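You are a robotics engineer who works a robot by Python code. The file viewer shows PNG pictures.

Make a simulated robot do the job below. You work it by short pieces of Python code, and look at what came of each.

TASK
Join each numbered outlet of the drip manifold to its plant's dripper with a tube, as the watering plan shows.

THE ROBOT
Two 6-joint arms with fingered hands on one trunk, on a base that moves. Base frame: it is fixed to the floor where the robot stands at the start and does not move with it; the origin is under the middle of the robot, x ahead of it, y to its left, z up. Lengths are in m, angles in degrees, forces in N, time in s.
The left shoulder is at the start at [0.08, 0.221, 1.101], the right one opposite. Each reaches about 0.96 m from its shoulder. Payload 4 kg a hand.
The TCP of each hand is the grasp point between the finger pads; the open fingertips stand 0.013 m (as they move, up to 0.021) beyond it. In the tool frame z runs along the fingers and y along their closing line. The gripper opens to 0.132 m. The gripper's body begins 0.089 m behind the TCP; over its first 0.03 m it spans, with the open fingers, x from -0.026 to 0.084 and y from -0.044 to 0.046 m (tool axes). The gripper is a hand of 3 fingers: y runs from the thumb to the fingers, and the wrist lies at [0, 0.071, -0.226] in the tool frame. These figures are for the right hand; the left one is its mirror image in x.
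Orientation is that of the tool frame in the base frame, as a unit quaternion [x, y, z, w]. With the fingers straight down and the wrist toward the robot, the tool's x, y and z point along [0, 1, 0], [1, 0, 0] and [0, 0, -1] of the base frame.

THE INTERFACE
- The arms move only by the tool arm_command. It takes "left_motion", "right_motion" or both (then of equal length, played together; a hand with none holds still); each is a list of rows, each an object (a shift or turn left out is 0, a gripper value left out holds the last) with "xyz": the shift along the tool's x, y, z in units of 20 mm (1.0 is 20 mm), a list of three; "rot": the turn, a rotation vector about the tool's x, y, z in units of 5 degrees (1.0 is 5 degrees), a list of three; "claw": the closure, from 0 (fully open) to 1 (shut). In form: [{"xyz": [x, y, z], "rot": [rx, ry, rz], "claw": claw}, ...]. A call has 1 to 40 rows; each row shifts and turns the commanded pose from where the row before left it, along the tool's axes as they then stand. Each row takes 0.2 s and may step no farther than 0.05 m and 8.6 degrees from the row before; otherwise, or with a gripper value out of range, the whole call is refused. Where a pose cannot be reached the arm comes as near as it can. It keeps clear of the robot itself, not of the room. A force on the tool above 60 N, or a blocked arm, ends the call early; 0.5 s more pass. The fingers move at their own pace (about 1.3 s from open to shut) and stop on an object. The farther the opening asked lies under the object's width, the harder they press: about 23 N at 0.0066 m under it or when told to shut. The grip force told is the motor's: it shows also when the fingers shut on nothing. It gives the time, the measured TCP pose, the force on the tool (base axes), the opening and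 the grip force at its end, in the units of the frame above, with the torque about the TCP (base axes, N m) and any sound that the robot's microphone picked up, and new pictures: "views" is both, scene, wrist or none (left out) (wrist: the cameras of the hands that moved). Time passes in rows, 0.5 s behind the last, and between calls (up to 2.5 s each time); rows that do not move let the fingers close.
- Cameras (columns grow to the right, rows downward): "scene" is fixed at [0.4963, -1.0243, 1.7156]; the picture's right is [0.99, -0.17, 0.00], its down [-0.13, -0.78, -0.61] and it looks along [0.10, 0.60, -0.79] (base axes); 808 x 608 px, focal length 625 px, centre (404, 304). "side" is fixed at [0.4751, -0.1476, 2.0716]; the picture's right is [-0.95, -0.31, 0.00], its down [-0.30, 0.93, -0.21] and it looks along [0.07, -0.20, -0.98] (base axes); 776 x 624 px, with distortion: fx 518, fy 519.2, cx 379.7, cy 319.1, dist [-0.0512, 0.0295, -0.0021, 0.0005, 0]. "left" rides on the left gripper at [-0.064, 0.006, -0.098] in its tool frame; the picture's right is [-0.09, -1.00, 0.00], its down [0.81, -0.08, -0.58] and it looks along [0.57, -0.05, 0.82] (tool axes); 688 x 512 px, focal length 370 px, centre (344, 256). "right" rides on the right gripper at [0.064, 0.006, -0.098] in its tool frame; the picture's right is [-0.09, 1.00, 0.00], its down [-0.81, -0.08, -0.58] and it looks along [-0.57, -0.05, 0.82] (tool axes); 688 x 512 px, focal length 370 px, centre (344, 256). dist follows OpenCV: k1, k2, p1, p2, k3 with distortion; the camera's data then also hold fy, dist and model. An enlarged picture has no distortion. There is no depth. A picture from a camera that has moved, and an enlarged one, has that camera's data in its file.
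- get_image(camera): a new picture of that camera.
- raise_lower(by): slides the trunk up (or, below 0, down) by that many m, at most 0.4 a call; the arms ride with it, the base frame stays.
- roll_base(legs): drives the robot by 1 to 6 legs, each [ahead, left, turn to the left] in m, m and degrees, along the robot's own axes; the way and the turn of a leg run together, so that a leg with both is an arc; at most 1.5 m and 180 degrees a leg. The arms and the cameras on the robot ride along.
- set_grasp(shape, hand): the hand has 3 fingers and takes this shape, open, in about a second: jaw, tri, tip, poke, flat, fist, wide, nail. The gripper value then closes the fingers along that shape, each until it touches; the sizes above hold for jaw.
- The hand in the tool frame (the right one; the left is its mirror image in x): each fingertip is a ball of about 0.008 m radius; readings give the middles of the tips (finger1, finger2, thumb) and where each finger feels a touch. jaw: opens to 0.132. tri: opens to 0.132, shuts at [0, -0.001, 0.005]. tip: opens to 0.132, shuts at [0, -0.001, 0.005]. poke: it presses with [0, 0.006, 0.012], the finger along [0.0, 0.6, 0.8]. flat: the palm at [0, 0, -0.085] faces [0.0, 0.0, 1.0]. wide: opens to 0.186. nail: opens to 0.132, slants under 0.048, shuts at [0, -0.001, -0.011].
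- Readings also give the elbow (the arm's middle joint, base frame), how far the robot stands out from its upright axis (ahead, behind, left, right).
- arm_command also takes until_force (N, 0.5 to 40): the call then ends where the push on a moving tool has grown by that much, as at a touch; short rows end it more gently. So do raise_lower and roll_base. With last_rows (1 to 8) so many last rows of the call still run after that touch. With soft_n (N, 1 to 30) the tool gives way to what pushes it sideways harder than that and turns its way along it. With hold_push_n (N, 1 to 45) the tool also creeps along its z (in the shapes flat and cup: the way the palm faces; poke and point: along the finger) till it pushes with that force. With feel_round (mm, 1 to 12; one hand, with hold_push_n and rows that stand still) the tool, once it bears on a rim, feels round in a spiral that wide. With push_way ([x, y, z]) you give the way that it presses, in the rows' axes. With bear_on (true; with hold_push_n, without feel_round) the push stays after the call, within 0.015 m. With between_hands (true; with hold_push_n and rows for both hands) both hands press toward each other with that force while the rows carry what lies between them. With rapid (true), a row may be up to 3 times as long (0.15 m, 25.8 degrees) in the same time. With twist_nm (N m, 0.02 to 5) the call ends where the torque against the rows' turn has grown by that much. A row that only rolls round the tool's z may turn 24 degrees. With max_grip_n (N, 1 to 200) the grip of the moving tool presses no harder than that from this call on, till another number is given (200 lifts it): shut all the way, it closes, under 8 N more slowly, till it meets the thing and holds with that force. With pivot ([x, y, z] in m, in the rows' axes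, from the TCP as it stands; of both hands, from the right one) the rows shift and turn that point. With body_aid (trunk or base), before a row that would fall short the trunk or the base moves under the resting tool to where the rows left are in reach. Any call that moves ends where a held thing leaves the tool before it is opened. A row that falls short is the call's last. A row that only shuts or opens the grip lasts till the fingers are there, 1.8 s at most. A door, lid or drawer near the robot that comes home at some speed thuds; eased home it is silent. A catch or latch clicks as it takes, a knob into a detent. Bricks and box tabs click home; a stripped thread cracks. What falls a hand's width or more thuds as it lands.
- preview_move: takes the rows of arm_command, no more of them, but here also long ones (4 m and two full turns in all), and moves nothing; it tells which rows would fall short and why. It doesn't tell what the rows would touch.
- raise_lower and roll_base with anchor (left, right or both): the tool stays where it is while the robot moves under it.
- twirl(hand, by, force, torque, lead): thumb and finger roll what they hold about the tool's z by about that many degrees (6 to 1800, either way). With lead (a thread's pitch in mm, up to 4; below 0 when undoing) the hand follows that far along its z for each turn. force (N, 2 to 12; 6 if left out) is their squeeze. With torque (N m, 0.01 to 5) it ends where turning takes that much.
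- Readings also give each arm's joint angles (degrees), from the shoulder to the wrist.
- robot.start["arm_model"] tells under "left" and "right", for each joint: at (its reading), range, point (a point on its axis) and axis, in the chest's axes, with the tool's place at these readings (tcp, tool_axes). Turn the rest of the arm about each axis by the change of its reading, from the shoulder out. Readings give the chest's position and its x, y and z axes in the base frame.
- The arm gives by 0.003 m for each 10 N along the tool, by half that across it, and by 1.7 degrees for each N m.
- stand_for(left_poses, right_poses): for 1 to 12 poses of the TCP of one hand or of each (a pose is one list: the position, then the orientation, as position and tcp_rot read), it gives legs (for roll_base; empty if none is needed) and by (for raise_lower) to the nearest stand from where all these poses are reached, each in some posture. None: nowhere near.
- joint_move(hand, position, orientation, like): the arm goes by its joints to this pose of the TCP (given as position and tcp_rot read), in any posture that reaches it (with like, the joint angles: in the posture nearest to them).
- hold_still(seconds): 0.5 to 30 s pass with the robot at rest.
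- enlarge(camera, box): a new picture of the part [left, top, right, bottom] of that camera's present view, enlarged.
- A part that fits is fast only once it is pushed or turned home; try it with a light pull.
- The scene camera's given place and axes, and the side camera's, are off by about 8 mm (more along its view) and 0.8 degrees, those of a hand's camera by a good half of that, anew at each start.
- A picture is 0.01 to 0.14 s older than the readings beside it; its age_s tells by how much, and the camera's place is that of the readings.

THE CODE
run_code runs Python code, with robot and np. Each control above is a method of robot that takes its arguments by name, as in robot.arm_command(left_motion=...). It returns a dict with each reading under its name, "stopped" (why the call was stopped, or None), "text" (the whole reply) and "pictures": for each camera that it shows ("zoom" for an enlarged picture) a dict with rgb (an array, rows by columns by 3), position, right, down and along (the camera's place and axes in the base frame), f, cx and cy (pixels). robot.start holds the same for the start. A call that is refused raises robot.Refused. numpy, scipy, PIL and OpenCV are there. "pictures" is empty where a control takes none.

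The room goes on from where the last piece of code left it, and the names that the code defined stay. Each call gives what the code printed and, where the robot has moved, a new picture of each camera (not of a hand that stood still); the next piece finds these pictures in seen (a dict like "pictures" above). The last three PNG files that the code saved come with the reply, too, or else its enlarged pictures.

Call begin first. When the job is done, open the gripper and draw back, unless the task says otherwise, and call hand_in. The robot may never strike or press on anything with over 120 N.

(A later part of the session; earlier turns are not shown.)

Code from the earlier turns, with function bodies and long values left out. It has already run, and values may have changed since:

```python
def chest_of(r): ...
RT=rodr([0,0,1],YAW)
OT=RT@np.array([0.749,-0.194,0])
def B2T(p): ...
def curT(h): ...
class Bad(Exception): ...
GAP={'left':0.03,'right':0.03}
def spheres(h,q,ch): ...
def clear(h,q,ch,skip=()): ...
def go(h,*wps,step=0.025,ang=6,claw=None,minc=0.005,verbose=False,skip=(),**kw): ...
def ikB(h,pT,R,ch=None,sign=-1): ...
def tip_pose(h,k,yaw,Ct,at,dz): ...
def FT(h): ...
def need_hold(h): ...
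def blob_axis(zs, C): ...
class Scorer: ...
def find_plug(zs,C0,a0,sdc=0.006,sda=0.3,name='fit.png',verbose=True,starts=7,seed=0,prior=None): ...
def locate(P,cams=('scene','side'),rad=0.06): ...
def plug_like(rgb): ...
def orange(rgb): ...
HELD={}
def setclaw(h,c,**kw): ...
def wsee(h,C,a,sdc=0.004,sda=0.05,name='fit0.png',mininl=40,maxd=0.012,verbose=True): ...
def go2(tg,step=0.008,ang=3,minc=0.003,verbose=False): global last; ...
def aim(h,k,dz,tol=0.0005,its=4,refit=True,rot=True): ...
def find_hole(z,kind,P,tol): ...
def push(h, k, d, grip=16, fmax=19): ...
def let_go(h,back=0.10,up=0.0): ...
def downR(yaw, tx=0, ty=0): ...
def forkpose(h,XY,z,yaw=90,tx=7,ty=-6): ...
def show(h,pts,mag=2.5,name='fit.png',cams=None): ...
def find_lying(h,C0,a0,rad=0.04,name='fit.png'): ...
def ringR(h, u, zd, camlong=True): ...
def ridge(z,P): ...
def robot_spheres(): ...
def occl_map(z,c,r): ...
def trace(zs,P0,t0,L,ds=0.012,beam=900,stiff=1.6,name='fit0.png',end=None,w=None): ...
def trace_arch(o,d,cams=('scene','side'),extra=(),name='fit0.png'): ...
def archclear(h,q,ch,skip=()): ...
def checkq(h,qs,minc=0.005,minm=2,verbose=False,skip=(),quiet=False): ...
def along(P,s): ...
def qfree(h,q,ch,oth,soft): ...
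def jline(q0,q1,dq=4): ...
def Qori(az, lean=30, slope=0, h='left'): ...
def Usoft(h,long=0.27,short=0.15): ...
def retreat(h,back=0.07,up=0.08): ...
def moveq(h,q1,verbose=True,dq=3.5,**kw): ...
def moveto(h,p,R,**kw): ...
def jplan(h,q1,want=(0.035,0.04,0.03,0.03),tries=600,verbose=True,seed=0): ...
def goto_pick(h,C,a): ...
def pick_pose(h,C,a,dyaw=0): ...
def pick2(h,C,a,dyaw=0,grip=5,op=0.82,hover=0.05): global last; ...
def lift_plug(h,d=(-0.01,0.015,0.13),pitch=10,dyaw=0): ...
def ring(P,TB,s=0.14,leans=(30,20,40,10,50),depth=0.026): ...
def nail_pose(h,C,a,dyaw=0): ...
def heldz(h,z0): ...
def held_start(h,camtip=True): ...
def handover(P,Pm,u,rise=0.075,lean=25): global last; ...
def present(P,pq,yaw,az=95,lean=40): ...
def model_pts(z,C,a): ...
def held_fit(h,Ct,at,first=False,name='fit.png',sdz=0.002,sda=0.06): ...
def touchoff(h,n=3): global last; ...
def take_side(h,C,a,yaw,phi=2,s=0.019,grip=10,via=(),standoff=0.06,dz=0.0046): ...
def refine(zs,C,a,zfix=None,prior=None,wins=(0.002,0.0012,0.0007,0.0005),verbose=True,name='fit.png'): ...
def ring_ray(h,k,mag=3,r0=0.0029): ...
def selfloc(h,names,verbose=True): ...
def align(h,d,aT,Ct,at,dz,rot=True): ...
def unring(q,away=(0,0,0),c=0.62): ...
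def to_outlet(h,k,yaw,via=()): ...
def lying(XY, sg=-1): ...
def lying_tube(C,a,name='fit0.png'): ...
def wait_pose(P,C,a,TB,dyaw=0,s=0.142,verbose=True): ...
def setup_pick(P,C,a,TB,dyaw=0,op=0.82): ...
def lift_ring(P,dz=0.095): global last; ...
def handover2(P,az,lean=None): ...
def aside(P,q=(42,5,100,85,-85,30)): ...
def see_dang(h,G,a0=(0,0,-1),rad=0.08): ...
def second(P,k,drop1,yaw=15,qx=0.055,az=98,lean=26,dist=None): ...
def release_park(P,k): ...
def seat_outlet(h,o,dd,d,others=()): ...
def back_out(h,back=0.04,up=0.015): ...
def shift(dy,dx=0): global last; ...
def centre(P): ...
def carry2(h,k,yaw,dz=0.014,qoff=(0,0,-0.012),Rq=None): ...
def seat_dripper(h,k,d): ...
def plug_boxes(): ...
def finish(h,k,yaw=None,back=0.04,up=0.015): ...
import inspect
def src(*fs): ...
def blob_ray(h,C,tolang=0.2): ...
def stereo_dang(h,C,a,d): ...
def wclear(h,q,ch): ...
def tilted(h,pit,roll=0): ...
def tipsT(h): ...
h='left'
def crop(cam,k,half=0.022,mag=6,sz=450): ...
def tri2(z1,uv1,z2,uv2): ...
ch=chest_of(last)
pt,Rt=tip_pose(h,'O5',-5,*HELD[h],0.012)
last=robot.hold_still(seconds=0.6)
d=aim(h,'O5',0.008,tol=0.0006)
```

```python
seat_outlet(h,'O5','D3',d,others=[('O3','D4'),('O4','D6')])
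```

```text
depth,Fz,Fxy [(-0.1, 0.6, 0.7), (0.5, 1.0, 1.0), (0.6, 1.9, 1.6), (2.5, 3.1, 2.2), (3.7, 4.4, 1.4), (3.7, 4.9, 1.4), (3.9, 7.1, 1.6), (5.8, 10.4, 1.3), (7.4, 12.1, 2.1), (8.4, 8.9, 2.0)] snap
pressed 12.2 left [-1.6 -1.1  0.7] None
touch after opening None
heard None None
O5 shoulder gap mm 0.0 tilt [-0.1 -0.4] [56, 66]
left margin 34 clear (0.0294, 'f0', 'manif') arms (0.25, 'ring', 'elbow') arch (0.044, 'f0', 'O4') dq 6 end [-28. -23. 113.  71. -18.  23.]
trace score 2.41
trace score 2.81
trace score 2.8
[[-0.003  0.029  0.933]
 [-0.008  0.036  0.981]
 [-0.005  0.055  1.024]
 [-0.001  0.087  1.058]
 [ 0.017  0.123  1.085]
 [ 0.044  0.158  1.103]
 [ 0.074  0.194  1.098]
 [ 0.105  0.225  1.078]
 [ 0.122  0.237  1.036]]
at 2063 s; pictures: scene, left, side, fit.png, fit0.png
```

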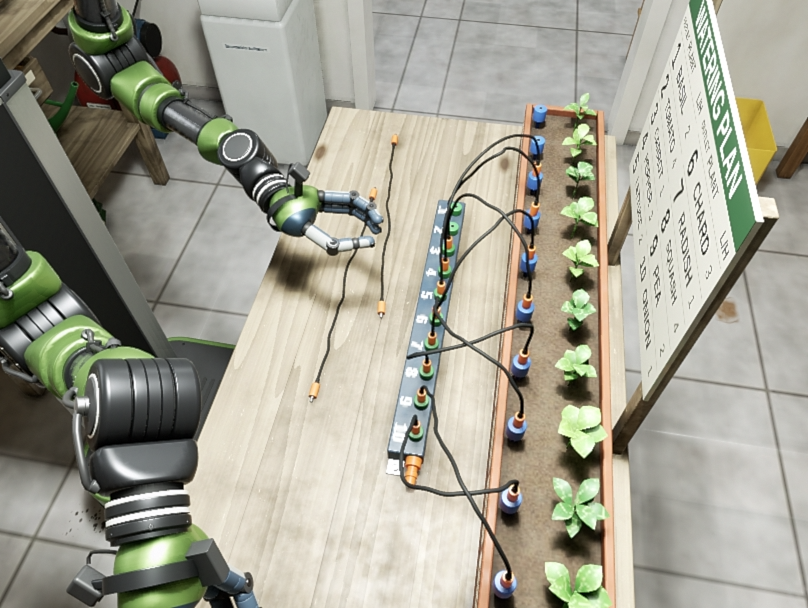

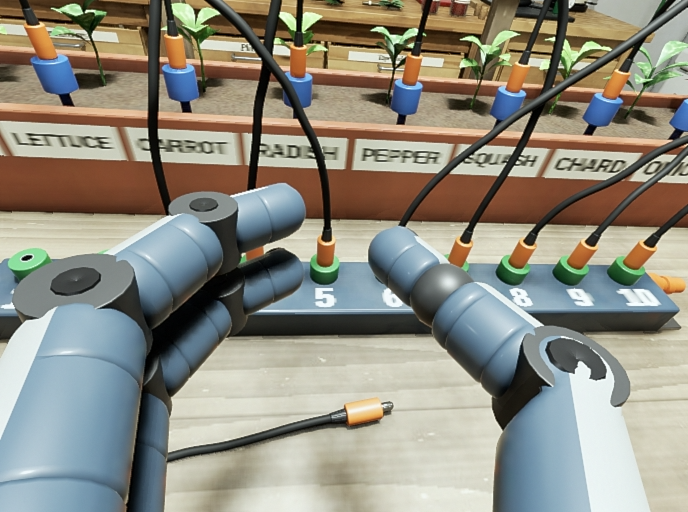

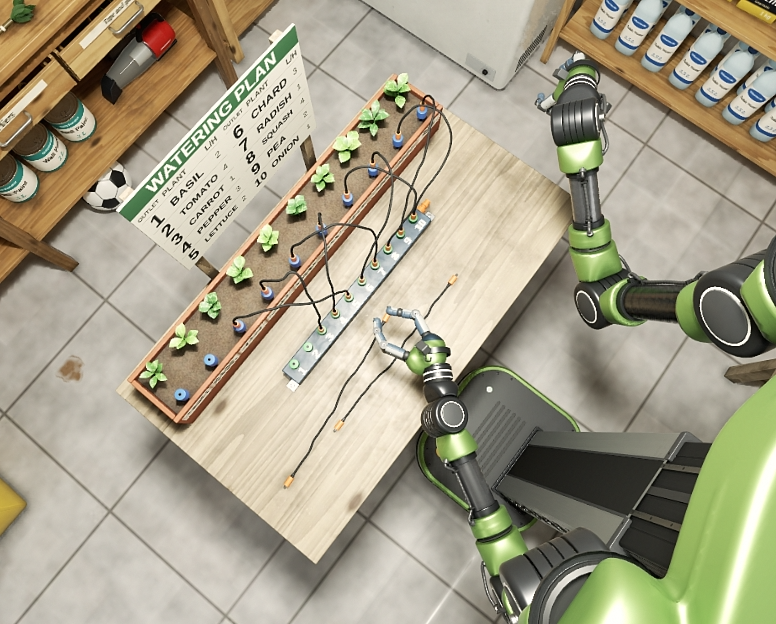

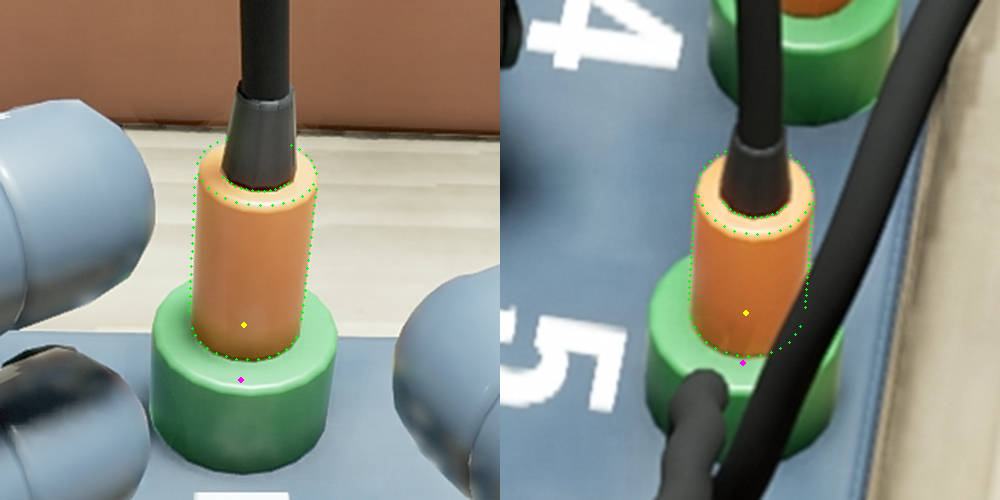

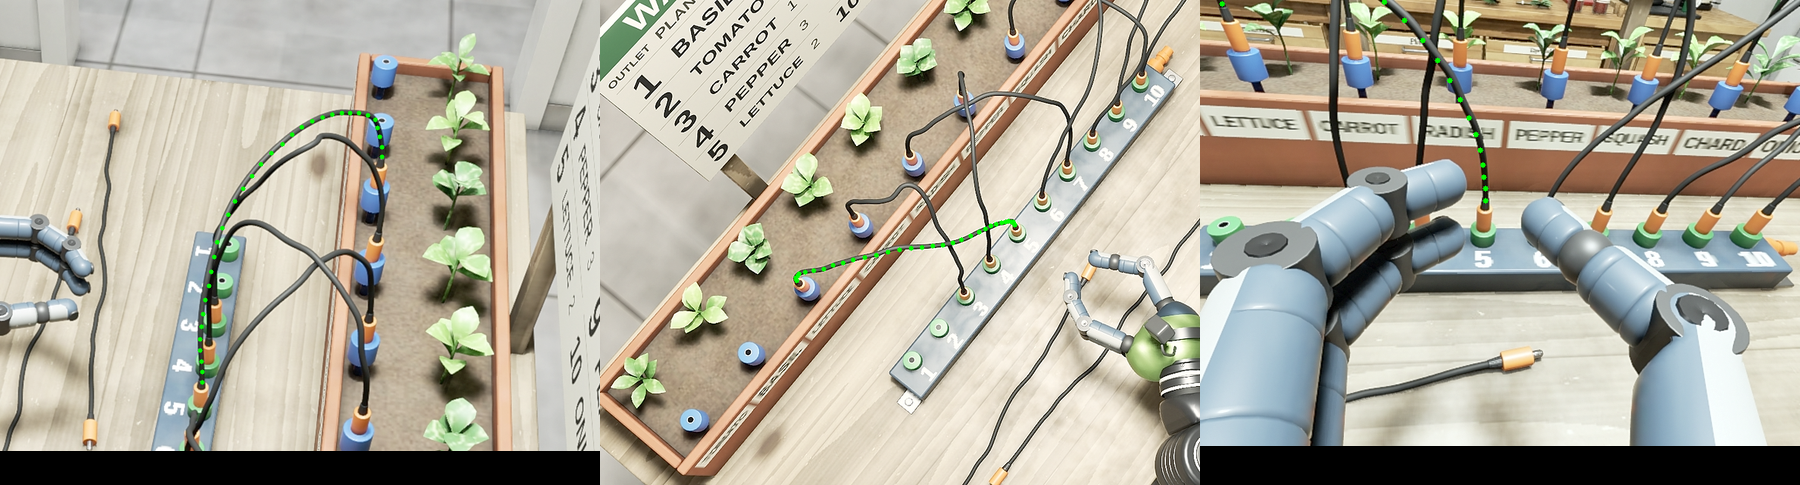

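```python
p,R=curT(h);go(h,(p+[-0.03,0.04,0.02],R),verbose=True)
PARK=np.array([30,-2,126,-40,-65,-130.]);moveq('right',PARK)
shift(0.317)
C,a=lying((-0.159,0.441),1);TB=lying_tube(C,a,name=None);print(np.round(B2T(C),3),np.round(RT.T@a,2))
wait_pose('left',C,a,TB);print(curT('left')[0],curT('right')[0])
```

```text
left margin 26 clear (0.1235, 'wrist', 'table') arms (0.254, 'ring', 'elbow') arch (0.104, 'f0', 'O4') dq 4 end [-21. -31. 121.  75. -25.  19.]
right vias 0 rows 4 end [  30.   -2.  126.  -40.  -65. -130.] [[-0.12, -0.56, 1.11], [-0.14, -0.55, 1.1], [-0.15, -0.54, 1.09], [-0.17, -0.53, 1.08], [-0.17, -0.53, 1.08]]
None None chest [-0.612  0.335  1.448] [0.1754, 0.0851, -20.3]
trace score 1.9
[-0.159  0.441  0.866] [-0.08  1.    0.01]
pick [ -21.   -9.  110.  -18.  -65. -152.] 16 | wait score 0.025 lean 15 slope 20 [-0.133  0.295  0.897] [ -19.  -13.  110.    3.  -39. -160.] [0.01  0.075 0.133 0.059] az -82
[-0.147   0.3945  1.0377] [-0.1652 -0.212   1.0779]
at 2070 s; pictures: scene, right, left, side, 2928_zoom.png, 2929_zoom.png, 2930_zoom.png
```

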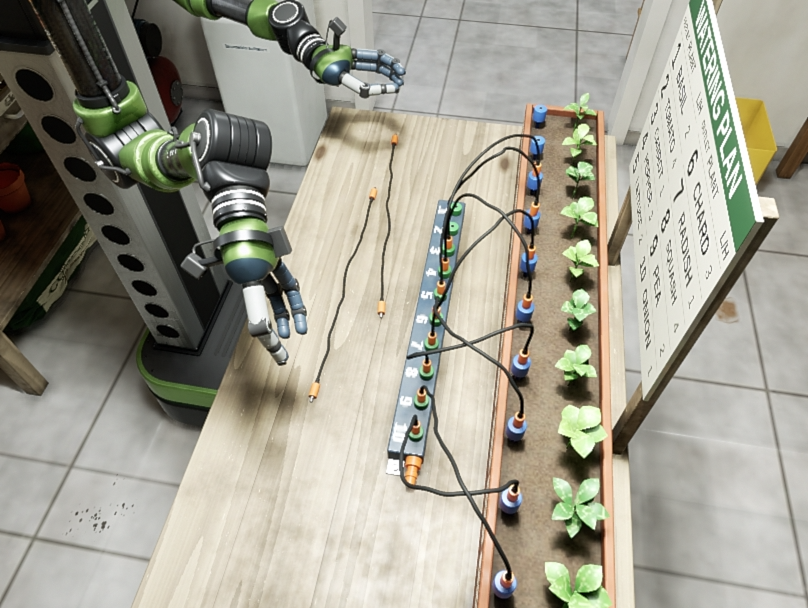

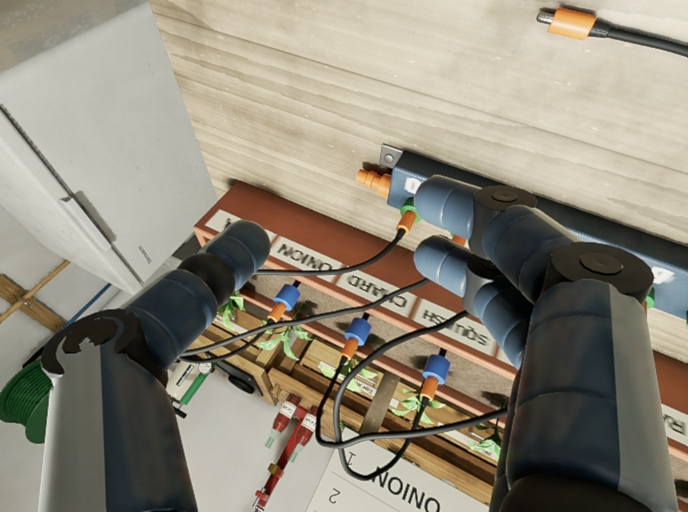

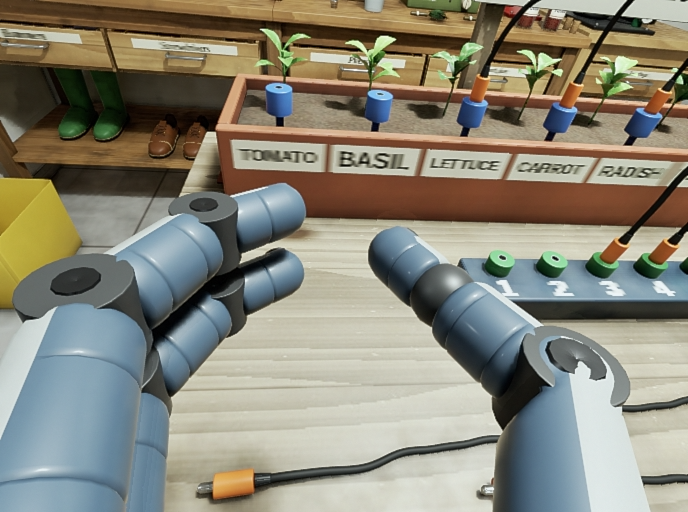

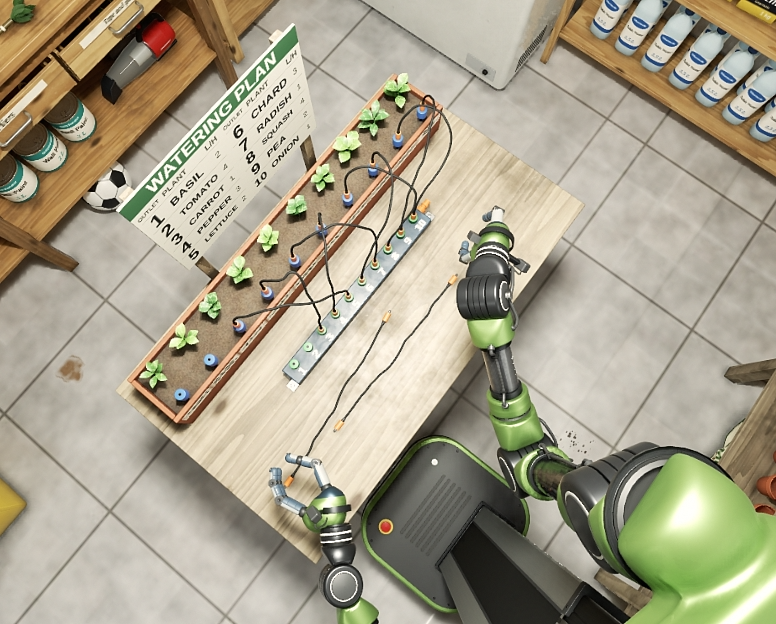

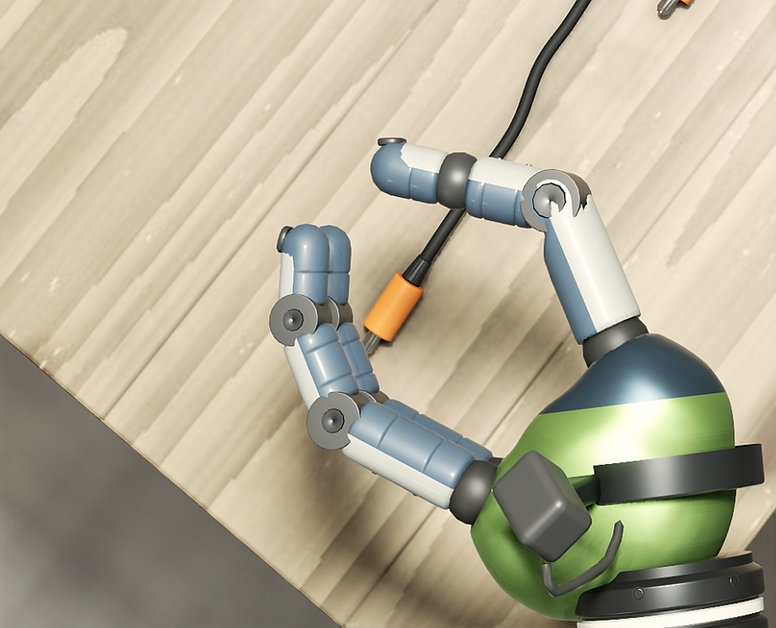

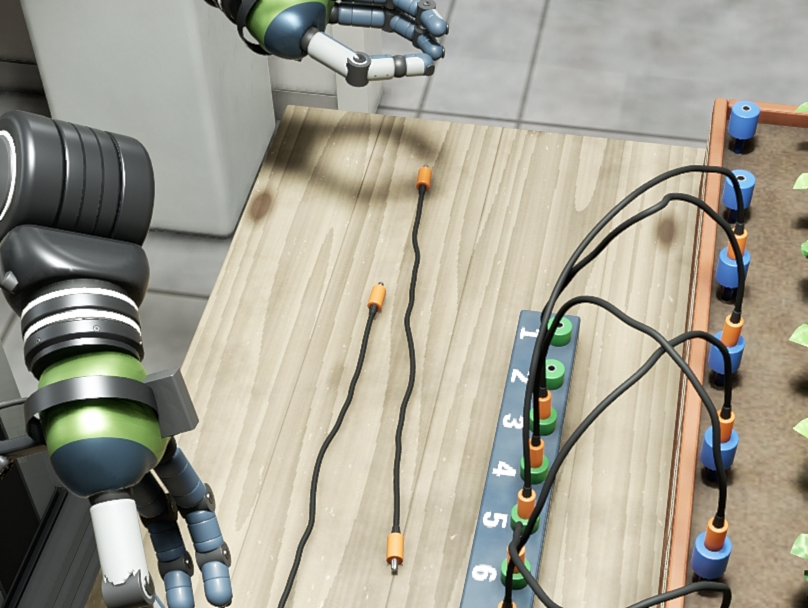

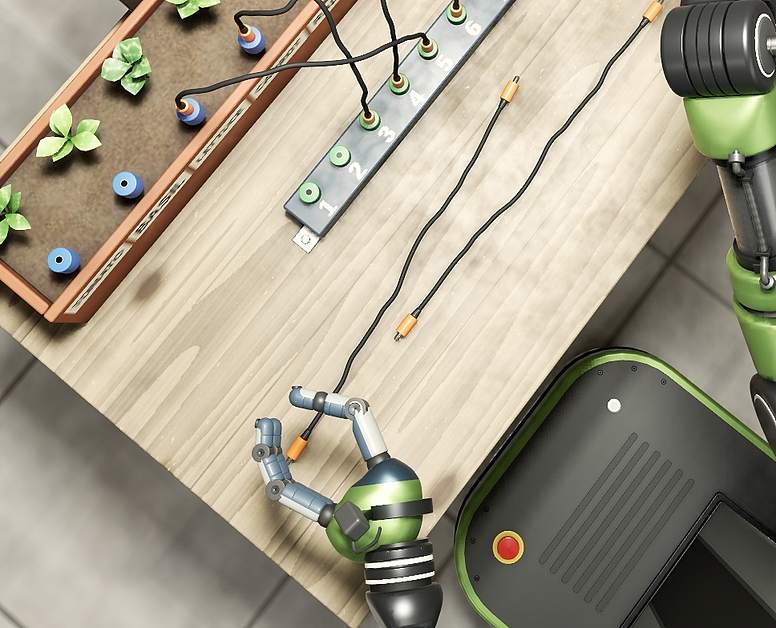

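```python
s_=inspect.getsource(wait_pose).replace("for lean in (15,5,25,-5,35,-15):","for lean in LEANS:");exec(s_)
LEANS=(0,-5,5);sc,pq,Rq,az=wait_pose('left',C,a,TB)
g0=dict(GAP);ch=chest_of(last)
for gap in (0.066,0.04,0.0):
    GAP['right']=gap;n,c,r=spheres('right',ikB('right',pq,Rq),ch);t=(c-OT)@RT;pl=np.array([[-0.17,y,0.8665] for y in (0.265,0.275,0.285)]);print(gap,(np.linalg.norm(t[:,None]-pl[None],axis=2)-r[:,None]-0.0065).min())
GAP.update(g0)
az=setup_pick('left',C,a,TB);centre('left')
```

```text
pick [ -21.   -9.  110.  -18.  -65. -152.] 16 | wait score 0.024 lean 5 slope 12 [-0.138  0.291  0.895] [ -21.   -7.  109.   -1.  -56. -162.] [0.016 0.056 0.125 0.07 ] az -82
0.066 0.0035178083435674903
0.04 0.005787785570775645
0.0 0.01990405196058645
pick [ -21.   -9.  110.  -18.  -65. -152.] 16 | wait score 0.024 lean 5 slope 12 [-0.138  0.291  0.895] [ -21.   -7.  109.   -1.  -56. -162.] [0.016 0.056 0.125 0.07 ] az -82
left vias 0 rows 51 end [ -21.   -6.  121.  -17.  -78. -156.] [[-0.14, 0.39, 1.05], [-0.15, 0.32, 1.1], [-0.18, 0.26, 1.07], [-0.18, 0.29, 0.98], [-0.16, 0.42, 0.95], [-0.16, 0.44, 0.96]]
right vias 1 rows 22 end [ -22.   -4.  118.   -1.  -68. -162.] [[-0.15, -0.19, 1.07], [-0.13, -0.08, 1.03], [-0.12, 0.03, 0.99], [-0.11, 0.15, 0.98], [-0.13, 0.27, 0.97], [-0.14, 0.29, 0.97]]
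refined C [-0.159   0.4415  0.8665] a [-0.086  0.996  0.   ] inl [56]
right margin 10 clear (0.0159, 'f0', 'table') arms (0.057, 'wrist', 'wrist') arch (0.127, 'cam', 'O3') dq 2 end [ -21.   -7.  109.   -1.  -56. -162.]
refined C [-0.159   0.4416  0.8665] a [-0.085  0.996 -0.   ] inl [56]
refined C [-0.1604  0.4414  0.8665] a [-0.085  0.996  0.   ] inl [62]
err [ 0.4 -0.7  0.1] [-0.06 -0.1  -0.07]
stopped: stopped in row 10 (left hand): the force on the tool changed by as much as was asked; the commanded pose now lies on the row's line, as far along as the tool got
in tool [-0.6 -0.4  7.2] [-1.  0.  0.] [62]
at 2096 s; pictures: scene, right, left, side, fit.png, fit0.png
```

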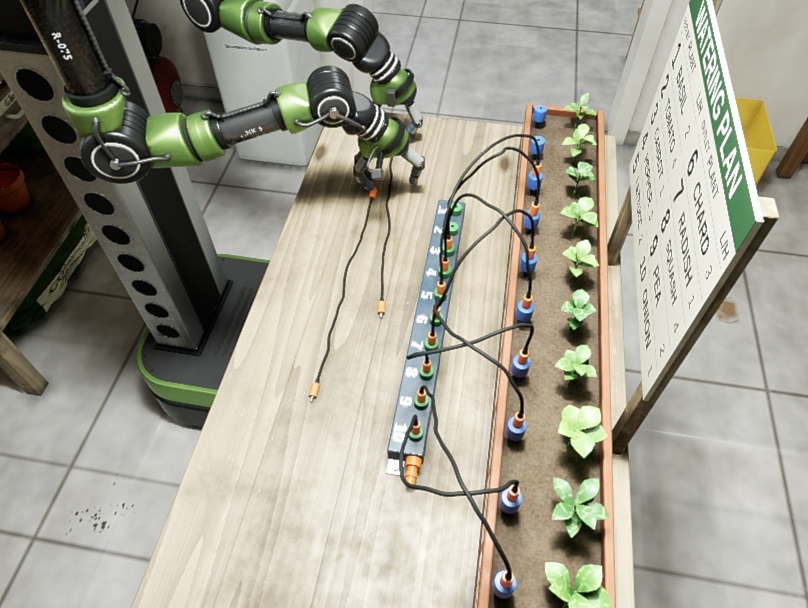

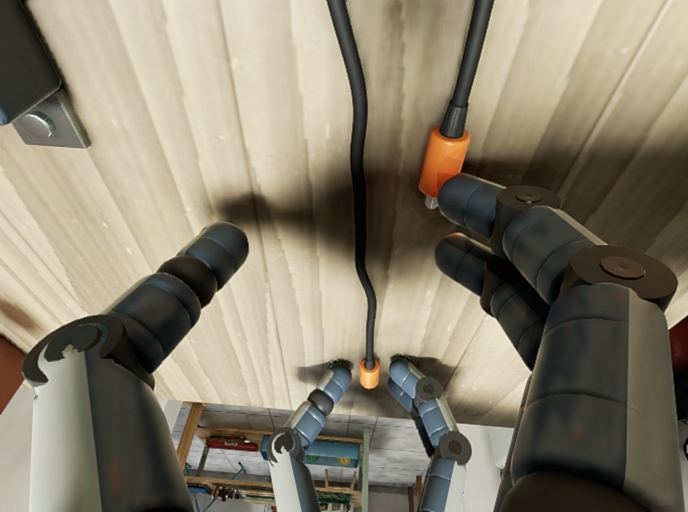

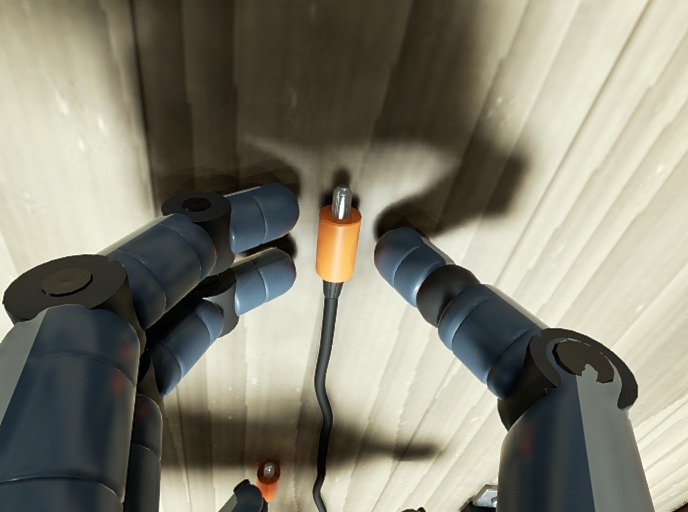

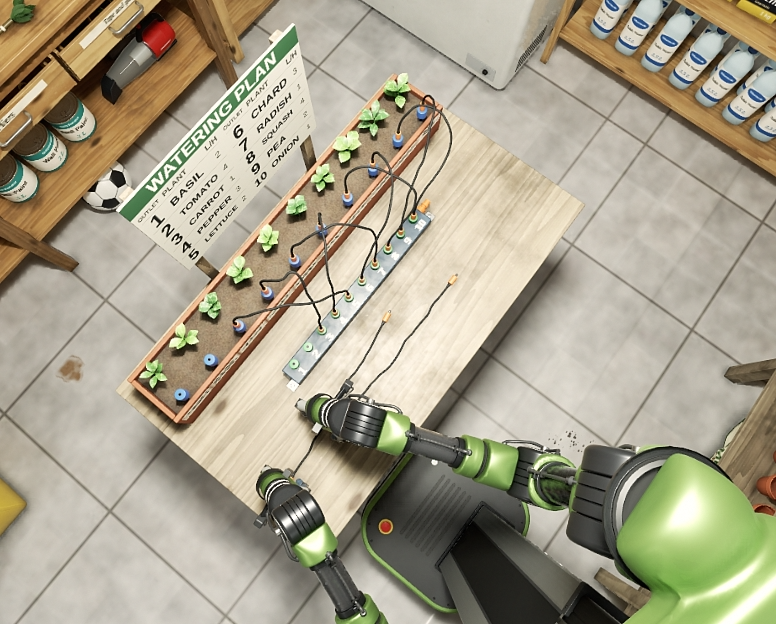

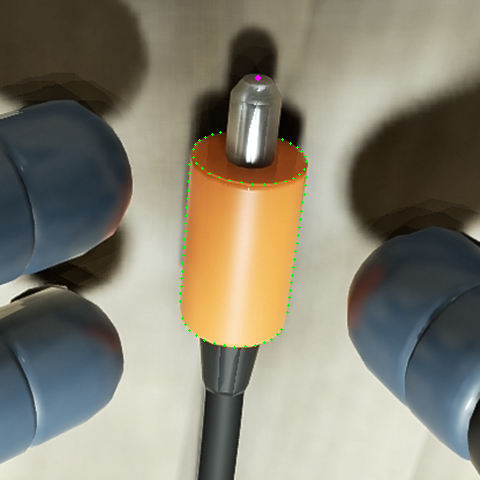

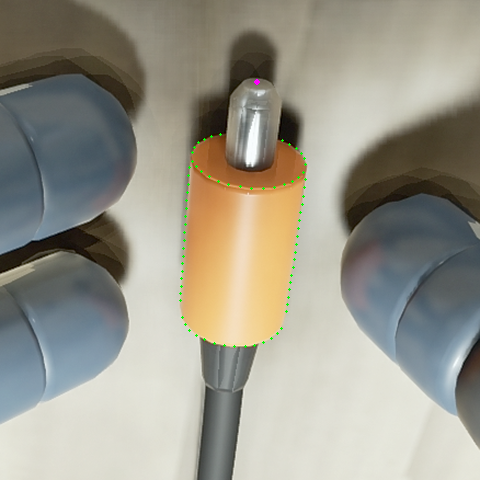

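```python
lift_ring('left',0.105)
```

```text
ring gap 0.0001 None
at 2103 s; pictures: scene, right, left, side, fit.png
```

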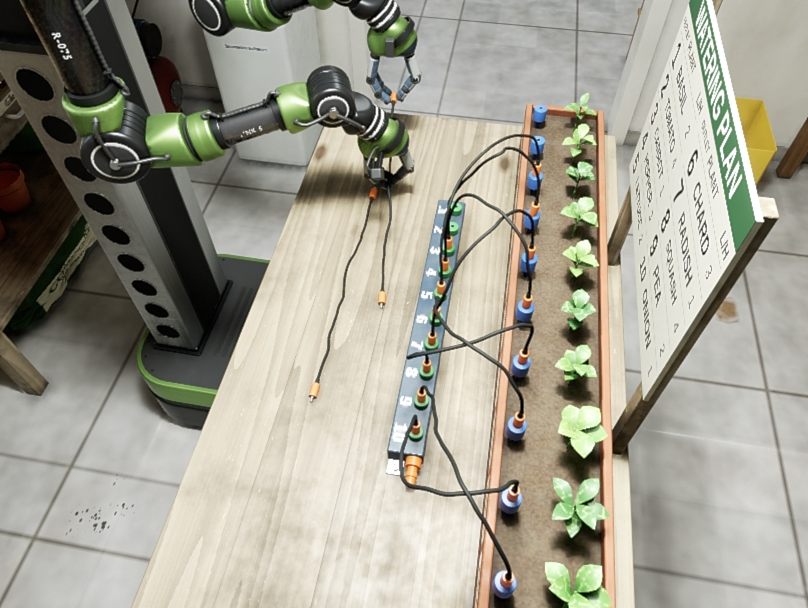

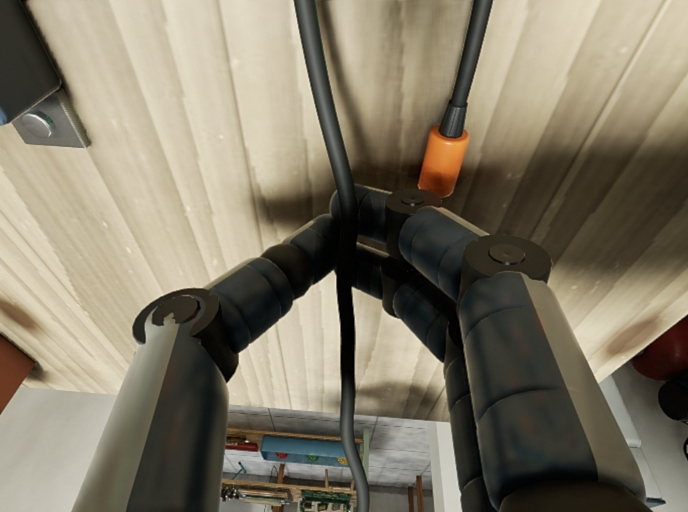

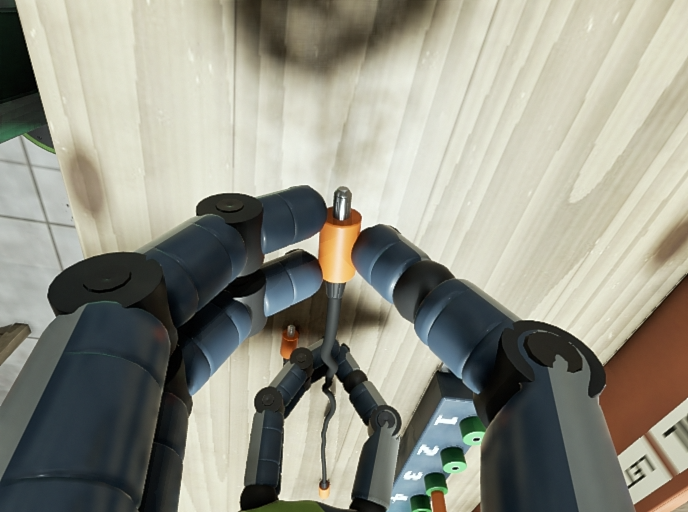

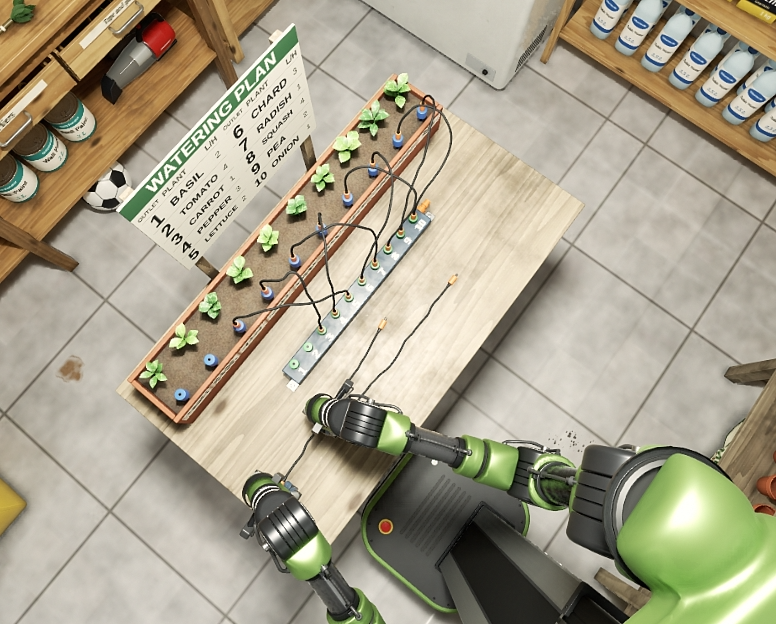

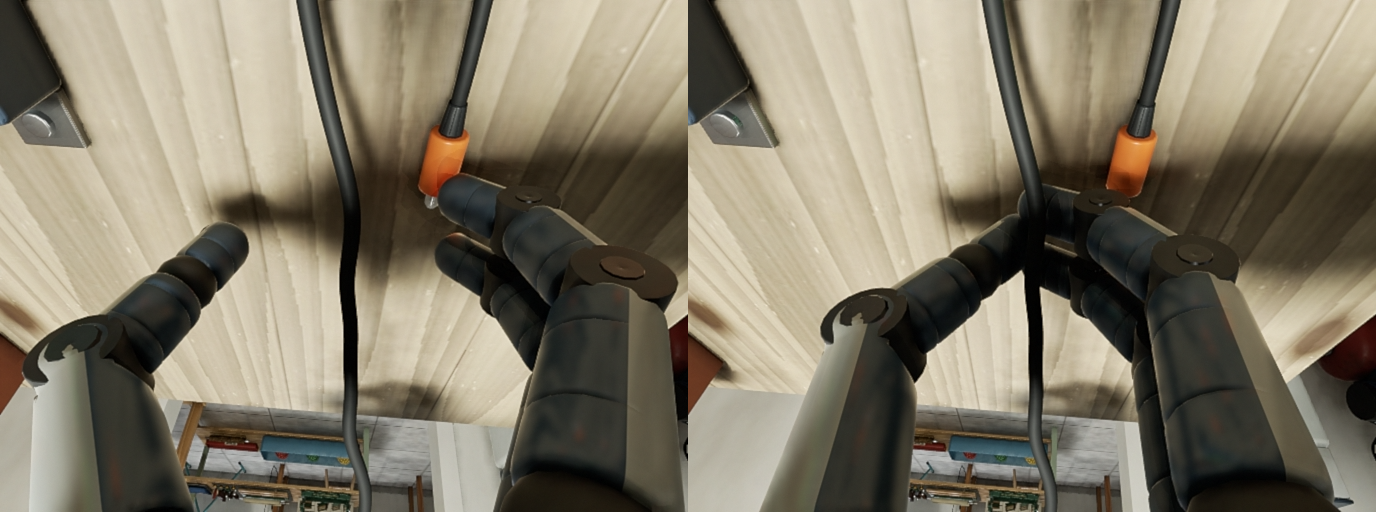

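```python
handover2('left',az);h='left'
aside(h,(45,-10,110,88,-100,8));print(curT('right')[0],np.round(last['right_joint angles']))
pq,Rq=curT('right');go('right',(pq+[0.02,0.06,0.11],Qori(-94,15,8,'right')),step=0.009,ang=2,verbose=True)
```

```text
right 9 (0.0316, 'f0', 'table') [ -20.   -0.  126.    0.  -79. -163.]
left 12 (0.1106, 'f0', 'table') [ -21.   -1.  129.  -17.  -91. -160.]
arms 0.064
heard None
left vias 0 rows 54 end [  45.  -10.  110.   88. -100.    8.] [[-0.17, 0.49, 1.06], [-0.16, 0.44, 1.05], [-0.12, 0.46, 1.09], [-0.09, 0.54, 1.11], [-0.1, 0.64, 1.09], [-0.11, 0.65, 1.08]]
[-0.1361  0.285   1.0279] [ -20.   -0.    0.  126.    0.  -79. -163.]
right margin 10 clear (0.1549, 't0', 'manif') arms (0.219, 'elbow', 'elbow') arch (0.154, 'cam', 'O5') dq 2 end [ -37.   12.  129.  -28.  -91. -150.]
at 2127 s; pictures: scene, right, left, side
```

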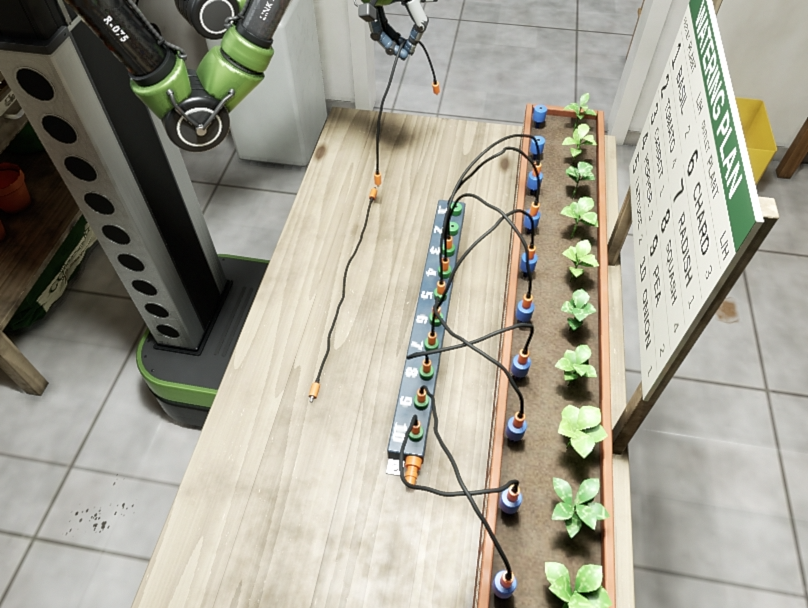

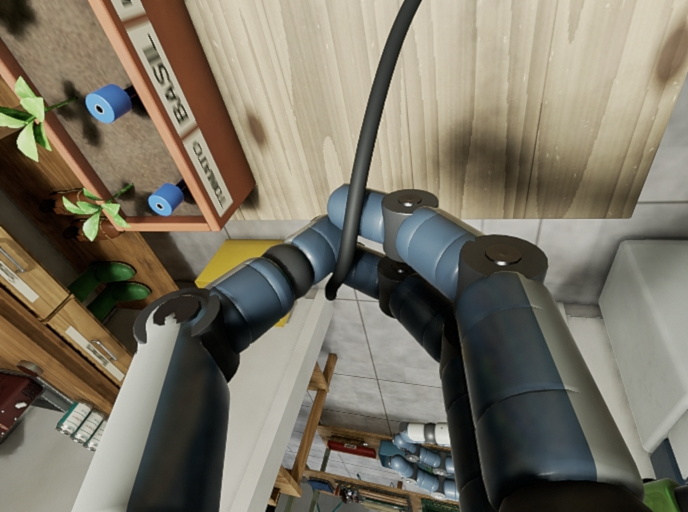

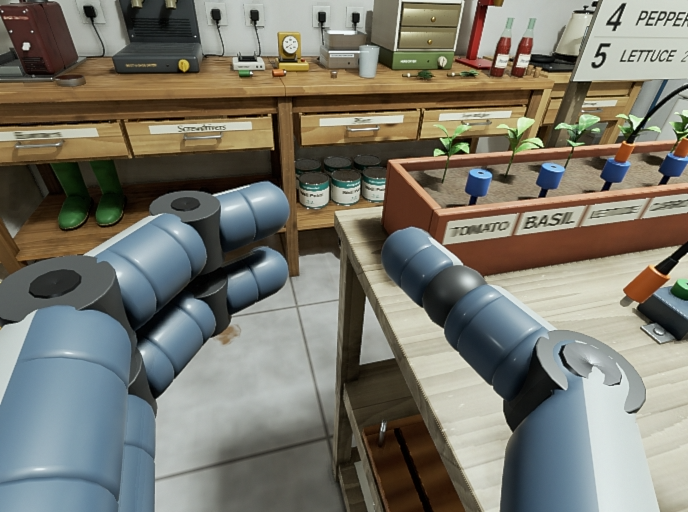

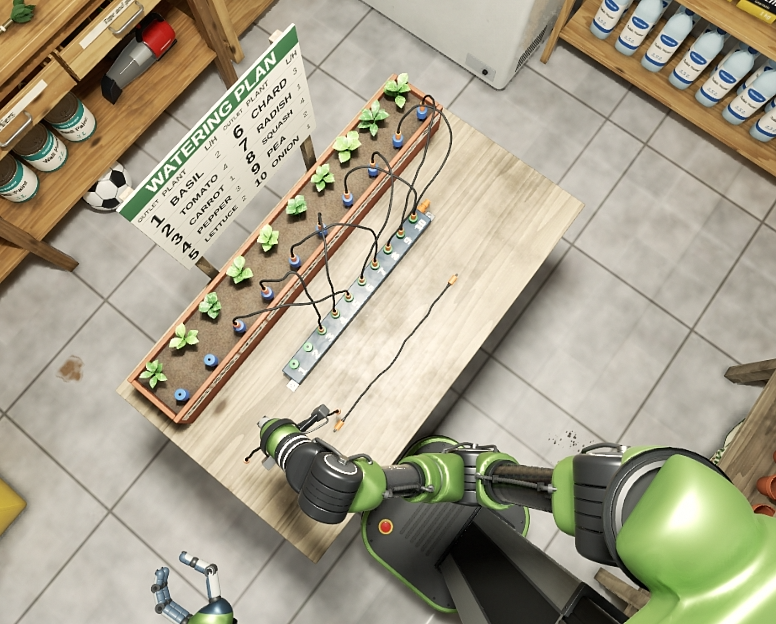

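```python
G=present(h,[0.0,0.49,1.30],-20,az=-92);print(G)
p,R=curT(h);go(h,(p+[0,0,0.025],R))
C,a=see_dang(h,G+[-0.01,-0.01,0.04],rad=0.1);drop1=curT('right')[0][2]-B2T(C)[2];print('drop1',drop1)
```

```text
right margin 18 clear (0.1869, 'elbow', 'table') arms (0.159, 'elbow', 'upper') arch (0.22, 't2', 'O5') dq 2 end [ -49.   39.  102.  -52.  -75. -150.]
left vias 0 rows 13 end [  9. -23. 115.  87. -69.   5.] [[-0.11, 0.63, 1.08], [-0.1, 0.58, 1.07], [-0.1, 0.53, 1.07], [-0.1, 0.49, 1.06], [-0.12, 0.45, 1.05], [-0.12, 0.45, 1.05]]
[-0.0038  0.4058  1.0457]
ray depth 0.189 by size 0.203 score 1.55
dangling [-0.0359  0.3974  1.0925] [-0.012 -0.016 -1.   ] [44, 74] 2
drop1 0.20828686520521922
at 2137 s; pictures: scene, right, left, side, fit0.png
```

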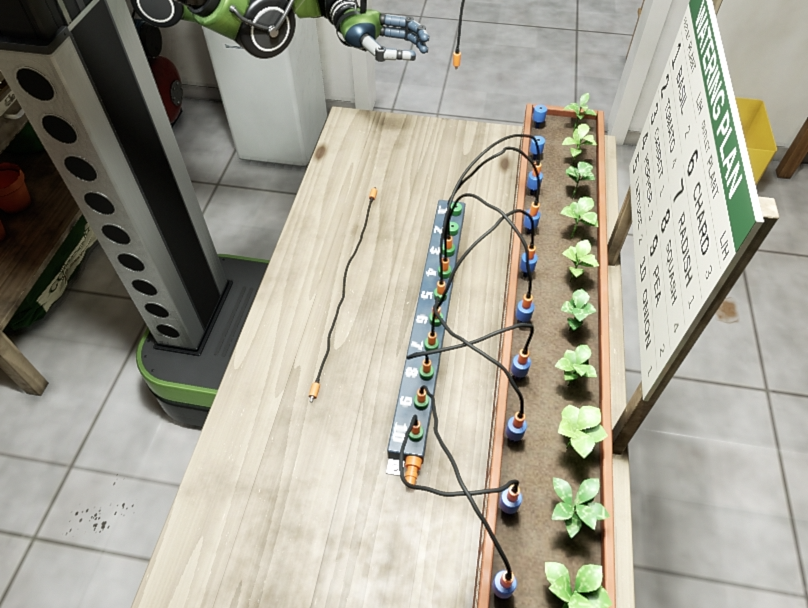

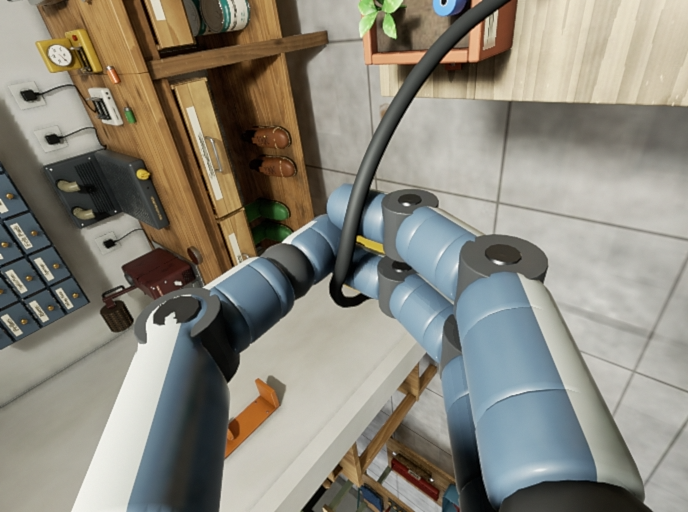

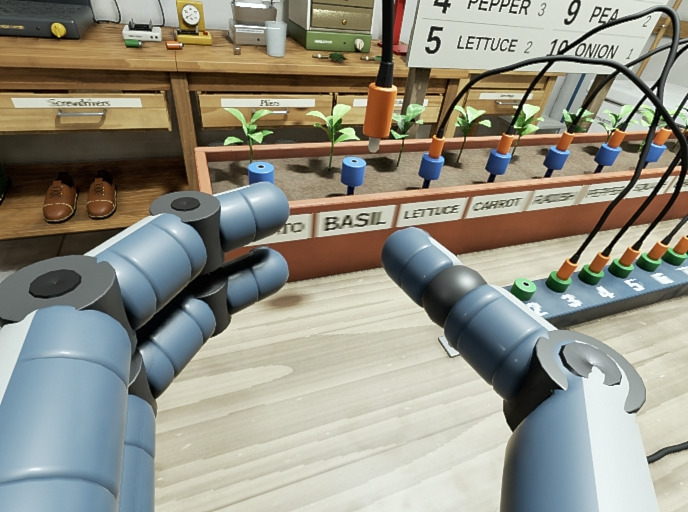

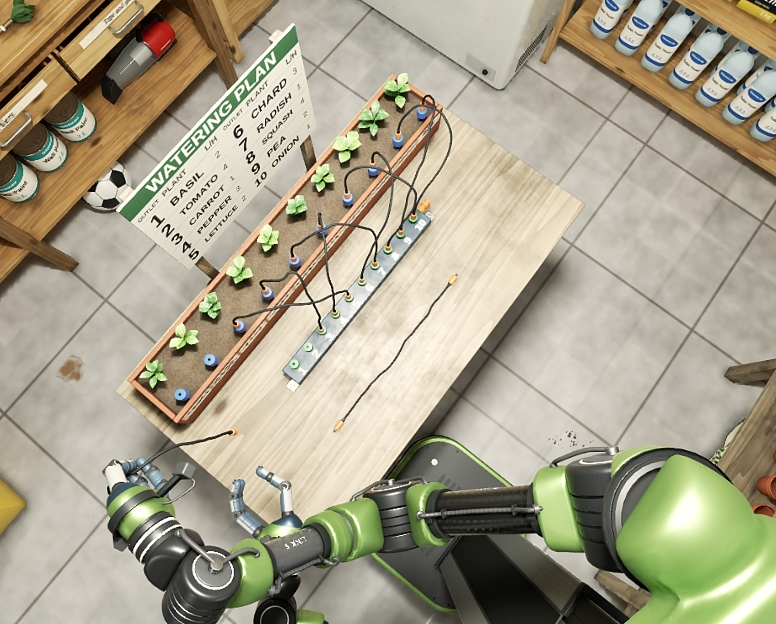

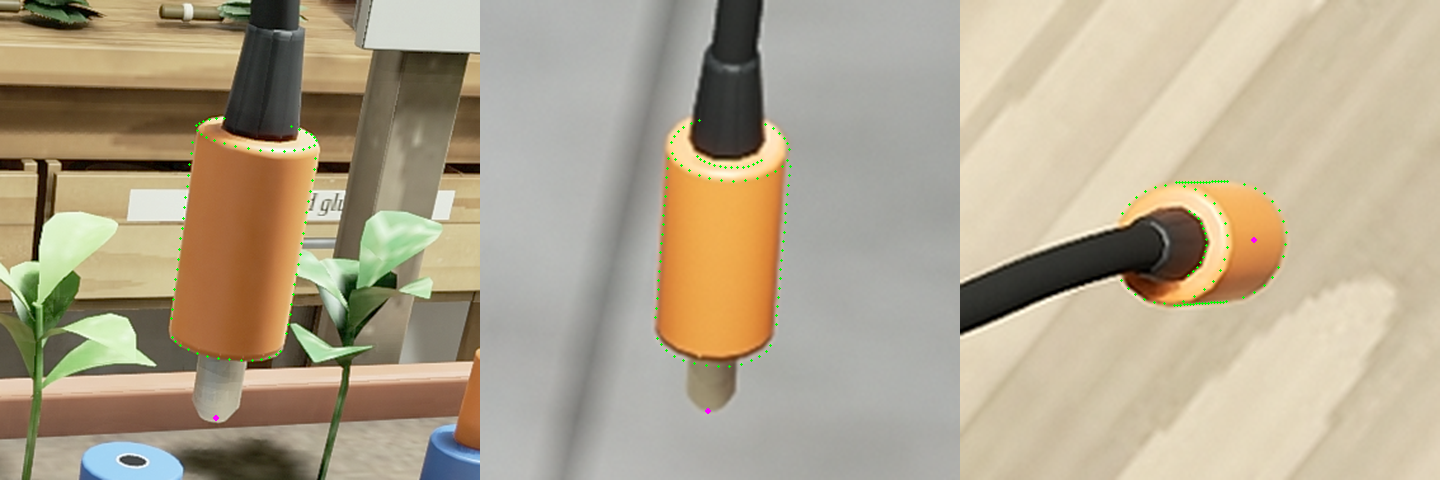

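```python
take_side(h,C,a,-20,phi=1.5)
```

```text
left margin 27 clear (0.1637, 'wrist', 'table') arms (0.072, 'cam', 'fore1') arch (0.256, 't0', 'O5') dq 2 end [  3. -20. 120.  84. -63.  13.]
plug C [-0.0348  0.3964  1.0926] a [-0.031  0.011 -0.999] inl [68] [0.65]
offset in tool axes [-0.9  0.1  0.3] [67]
offset in tool axes [-0.1  0.2 -0.2] [68]
touch depth mm (upper,lower,thumb) [-1.  -0.5 -0.2]
held C [7.4 0.6 4.4] a [ 0.995 -0.084  0.047] tip [27.3 -1.1  5.3] 43
at 2143 s; pictures: scene, left, side, fit0.png, fit.png
```

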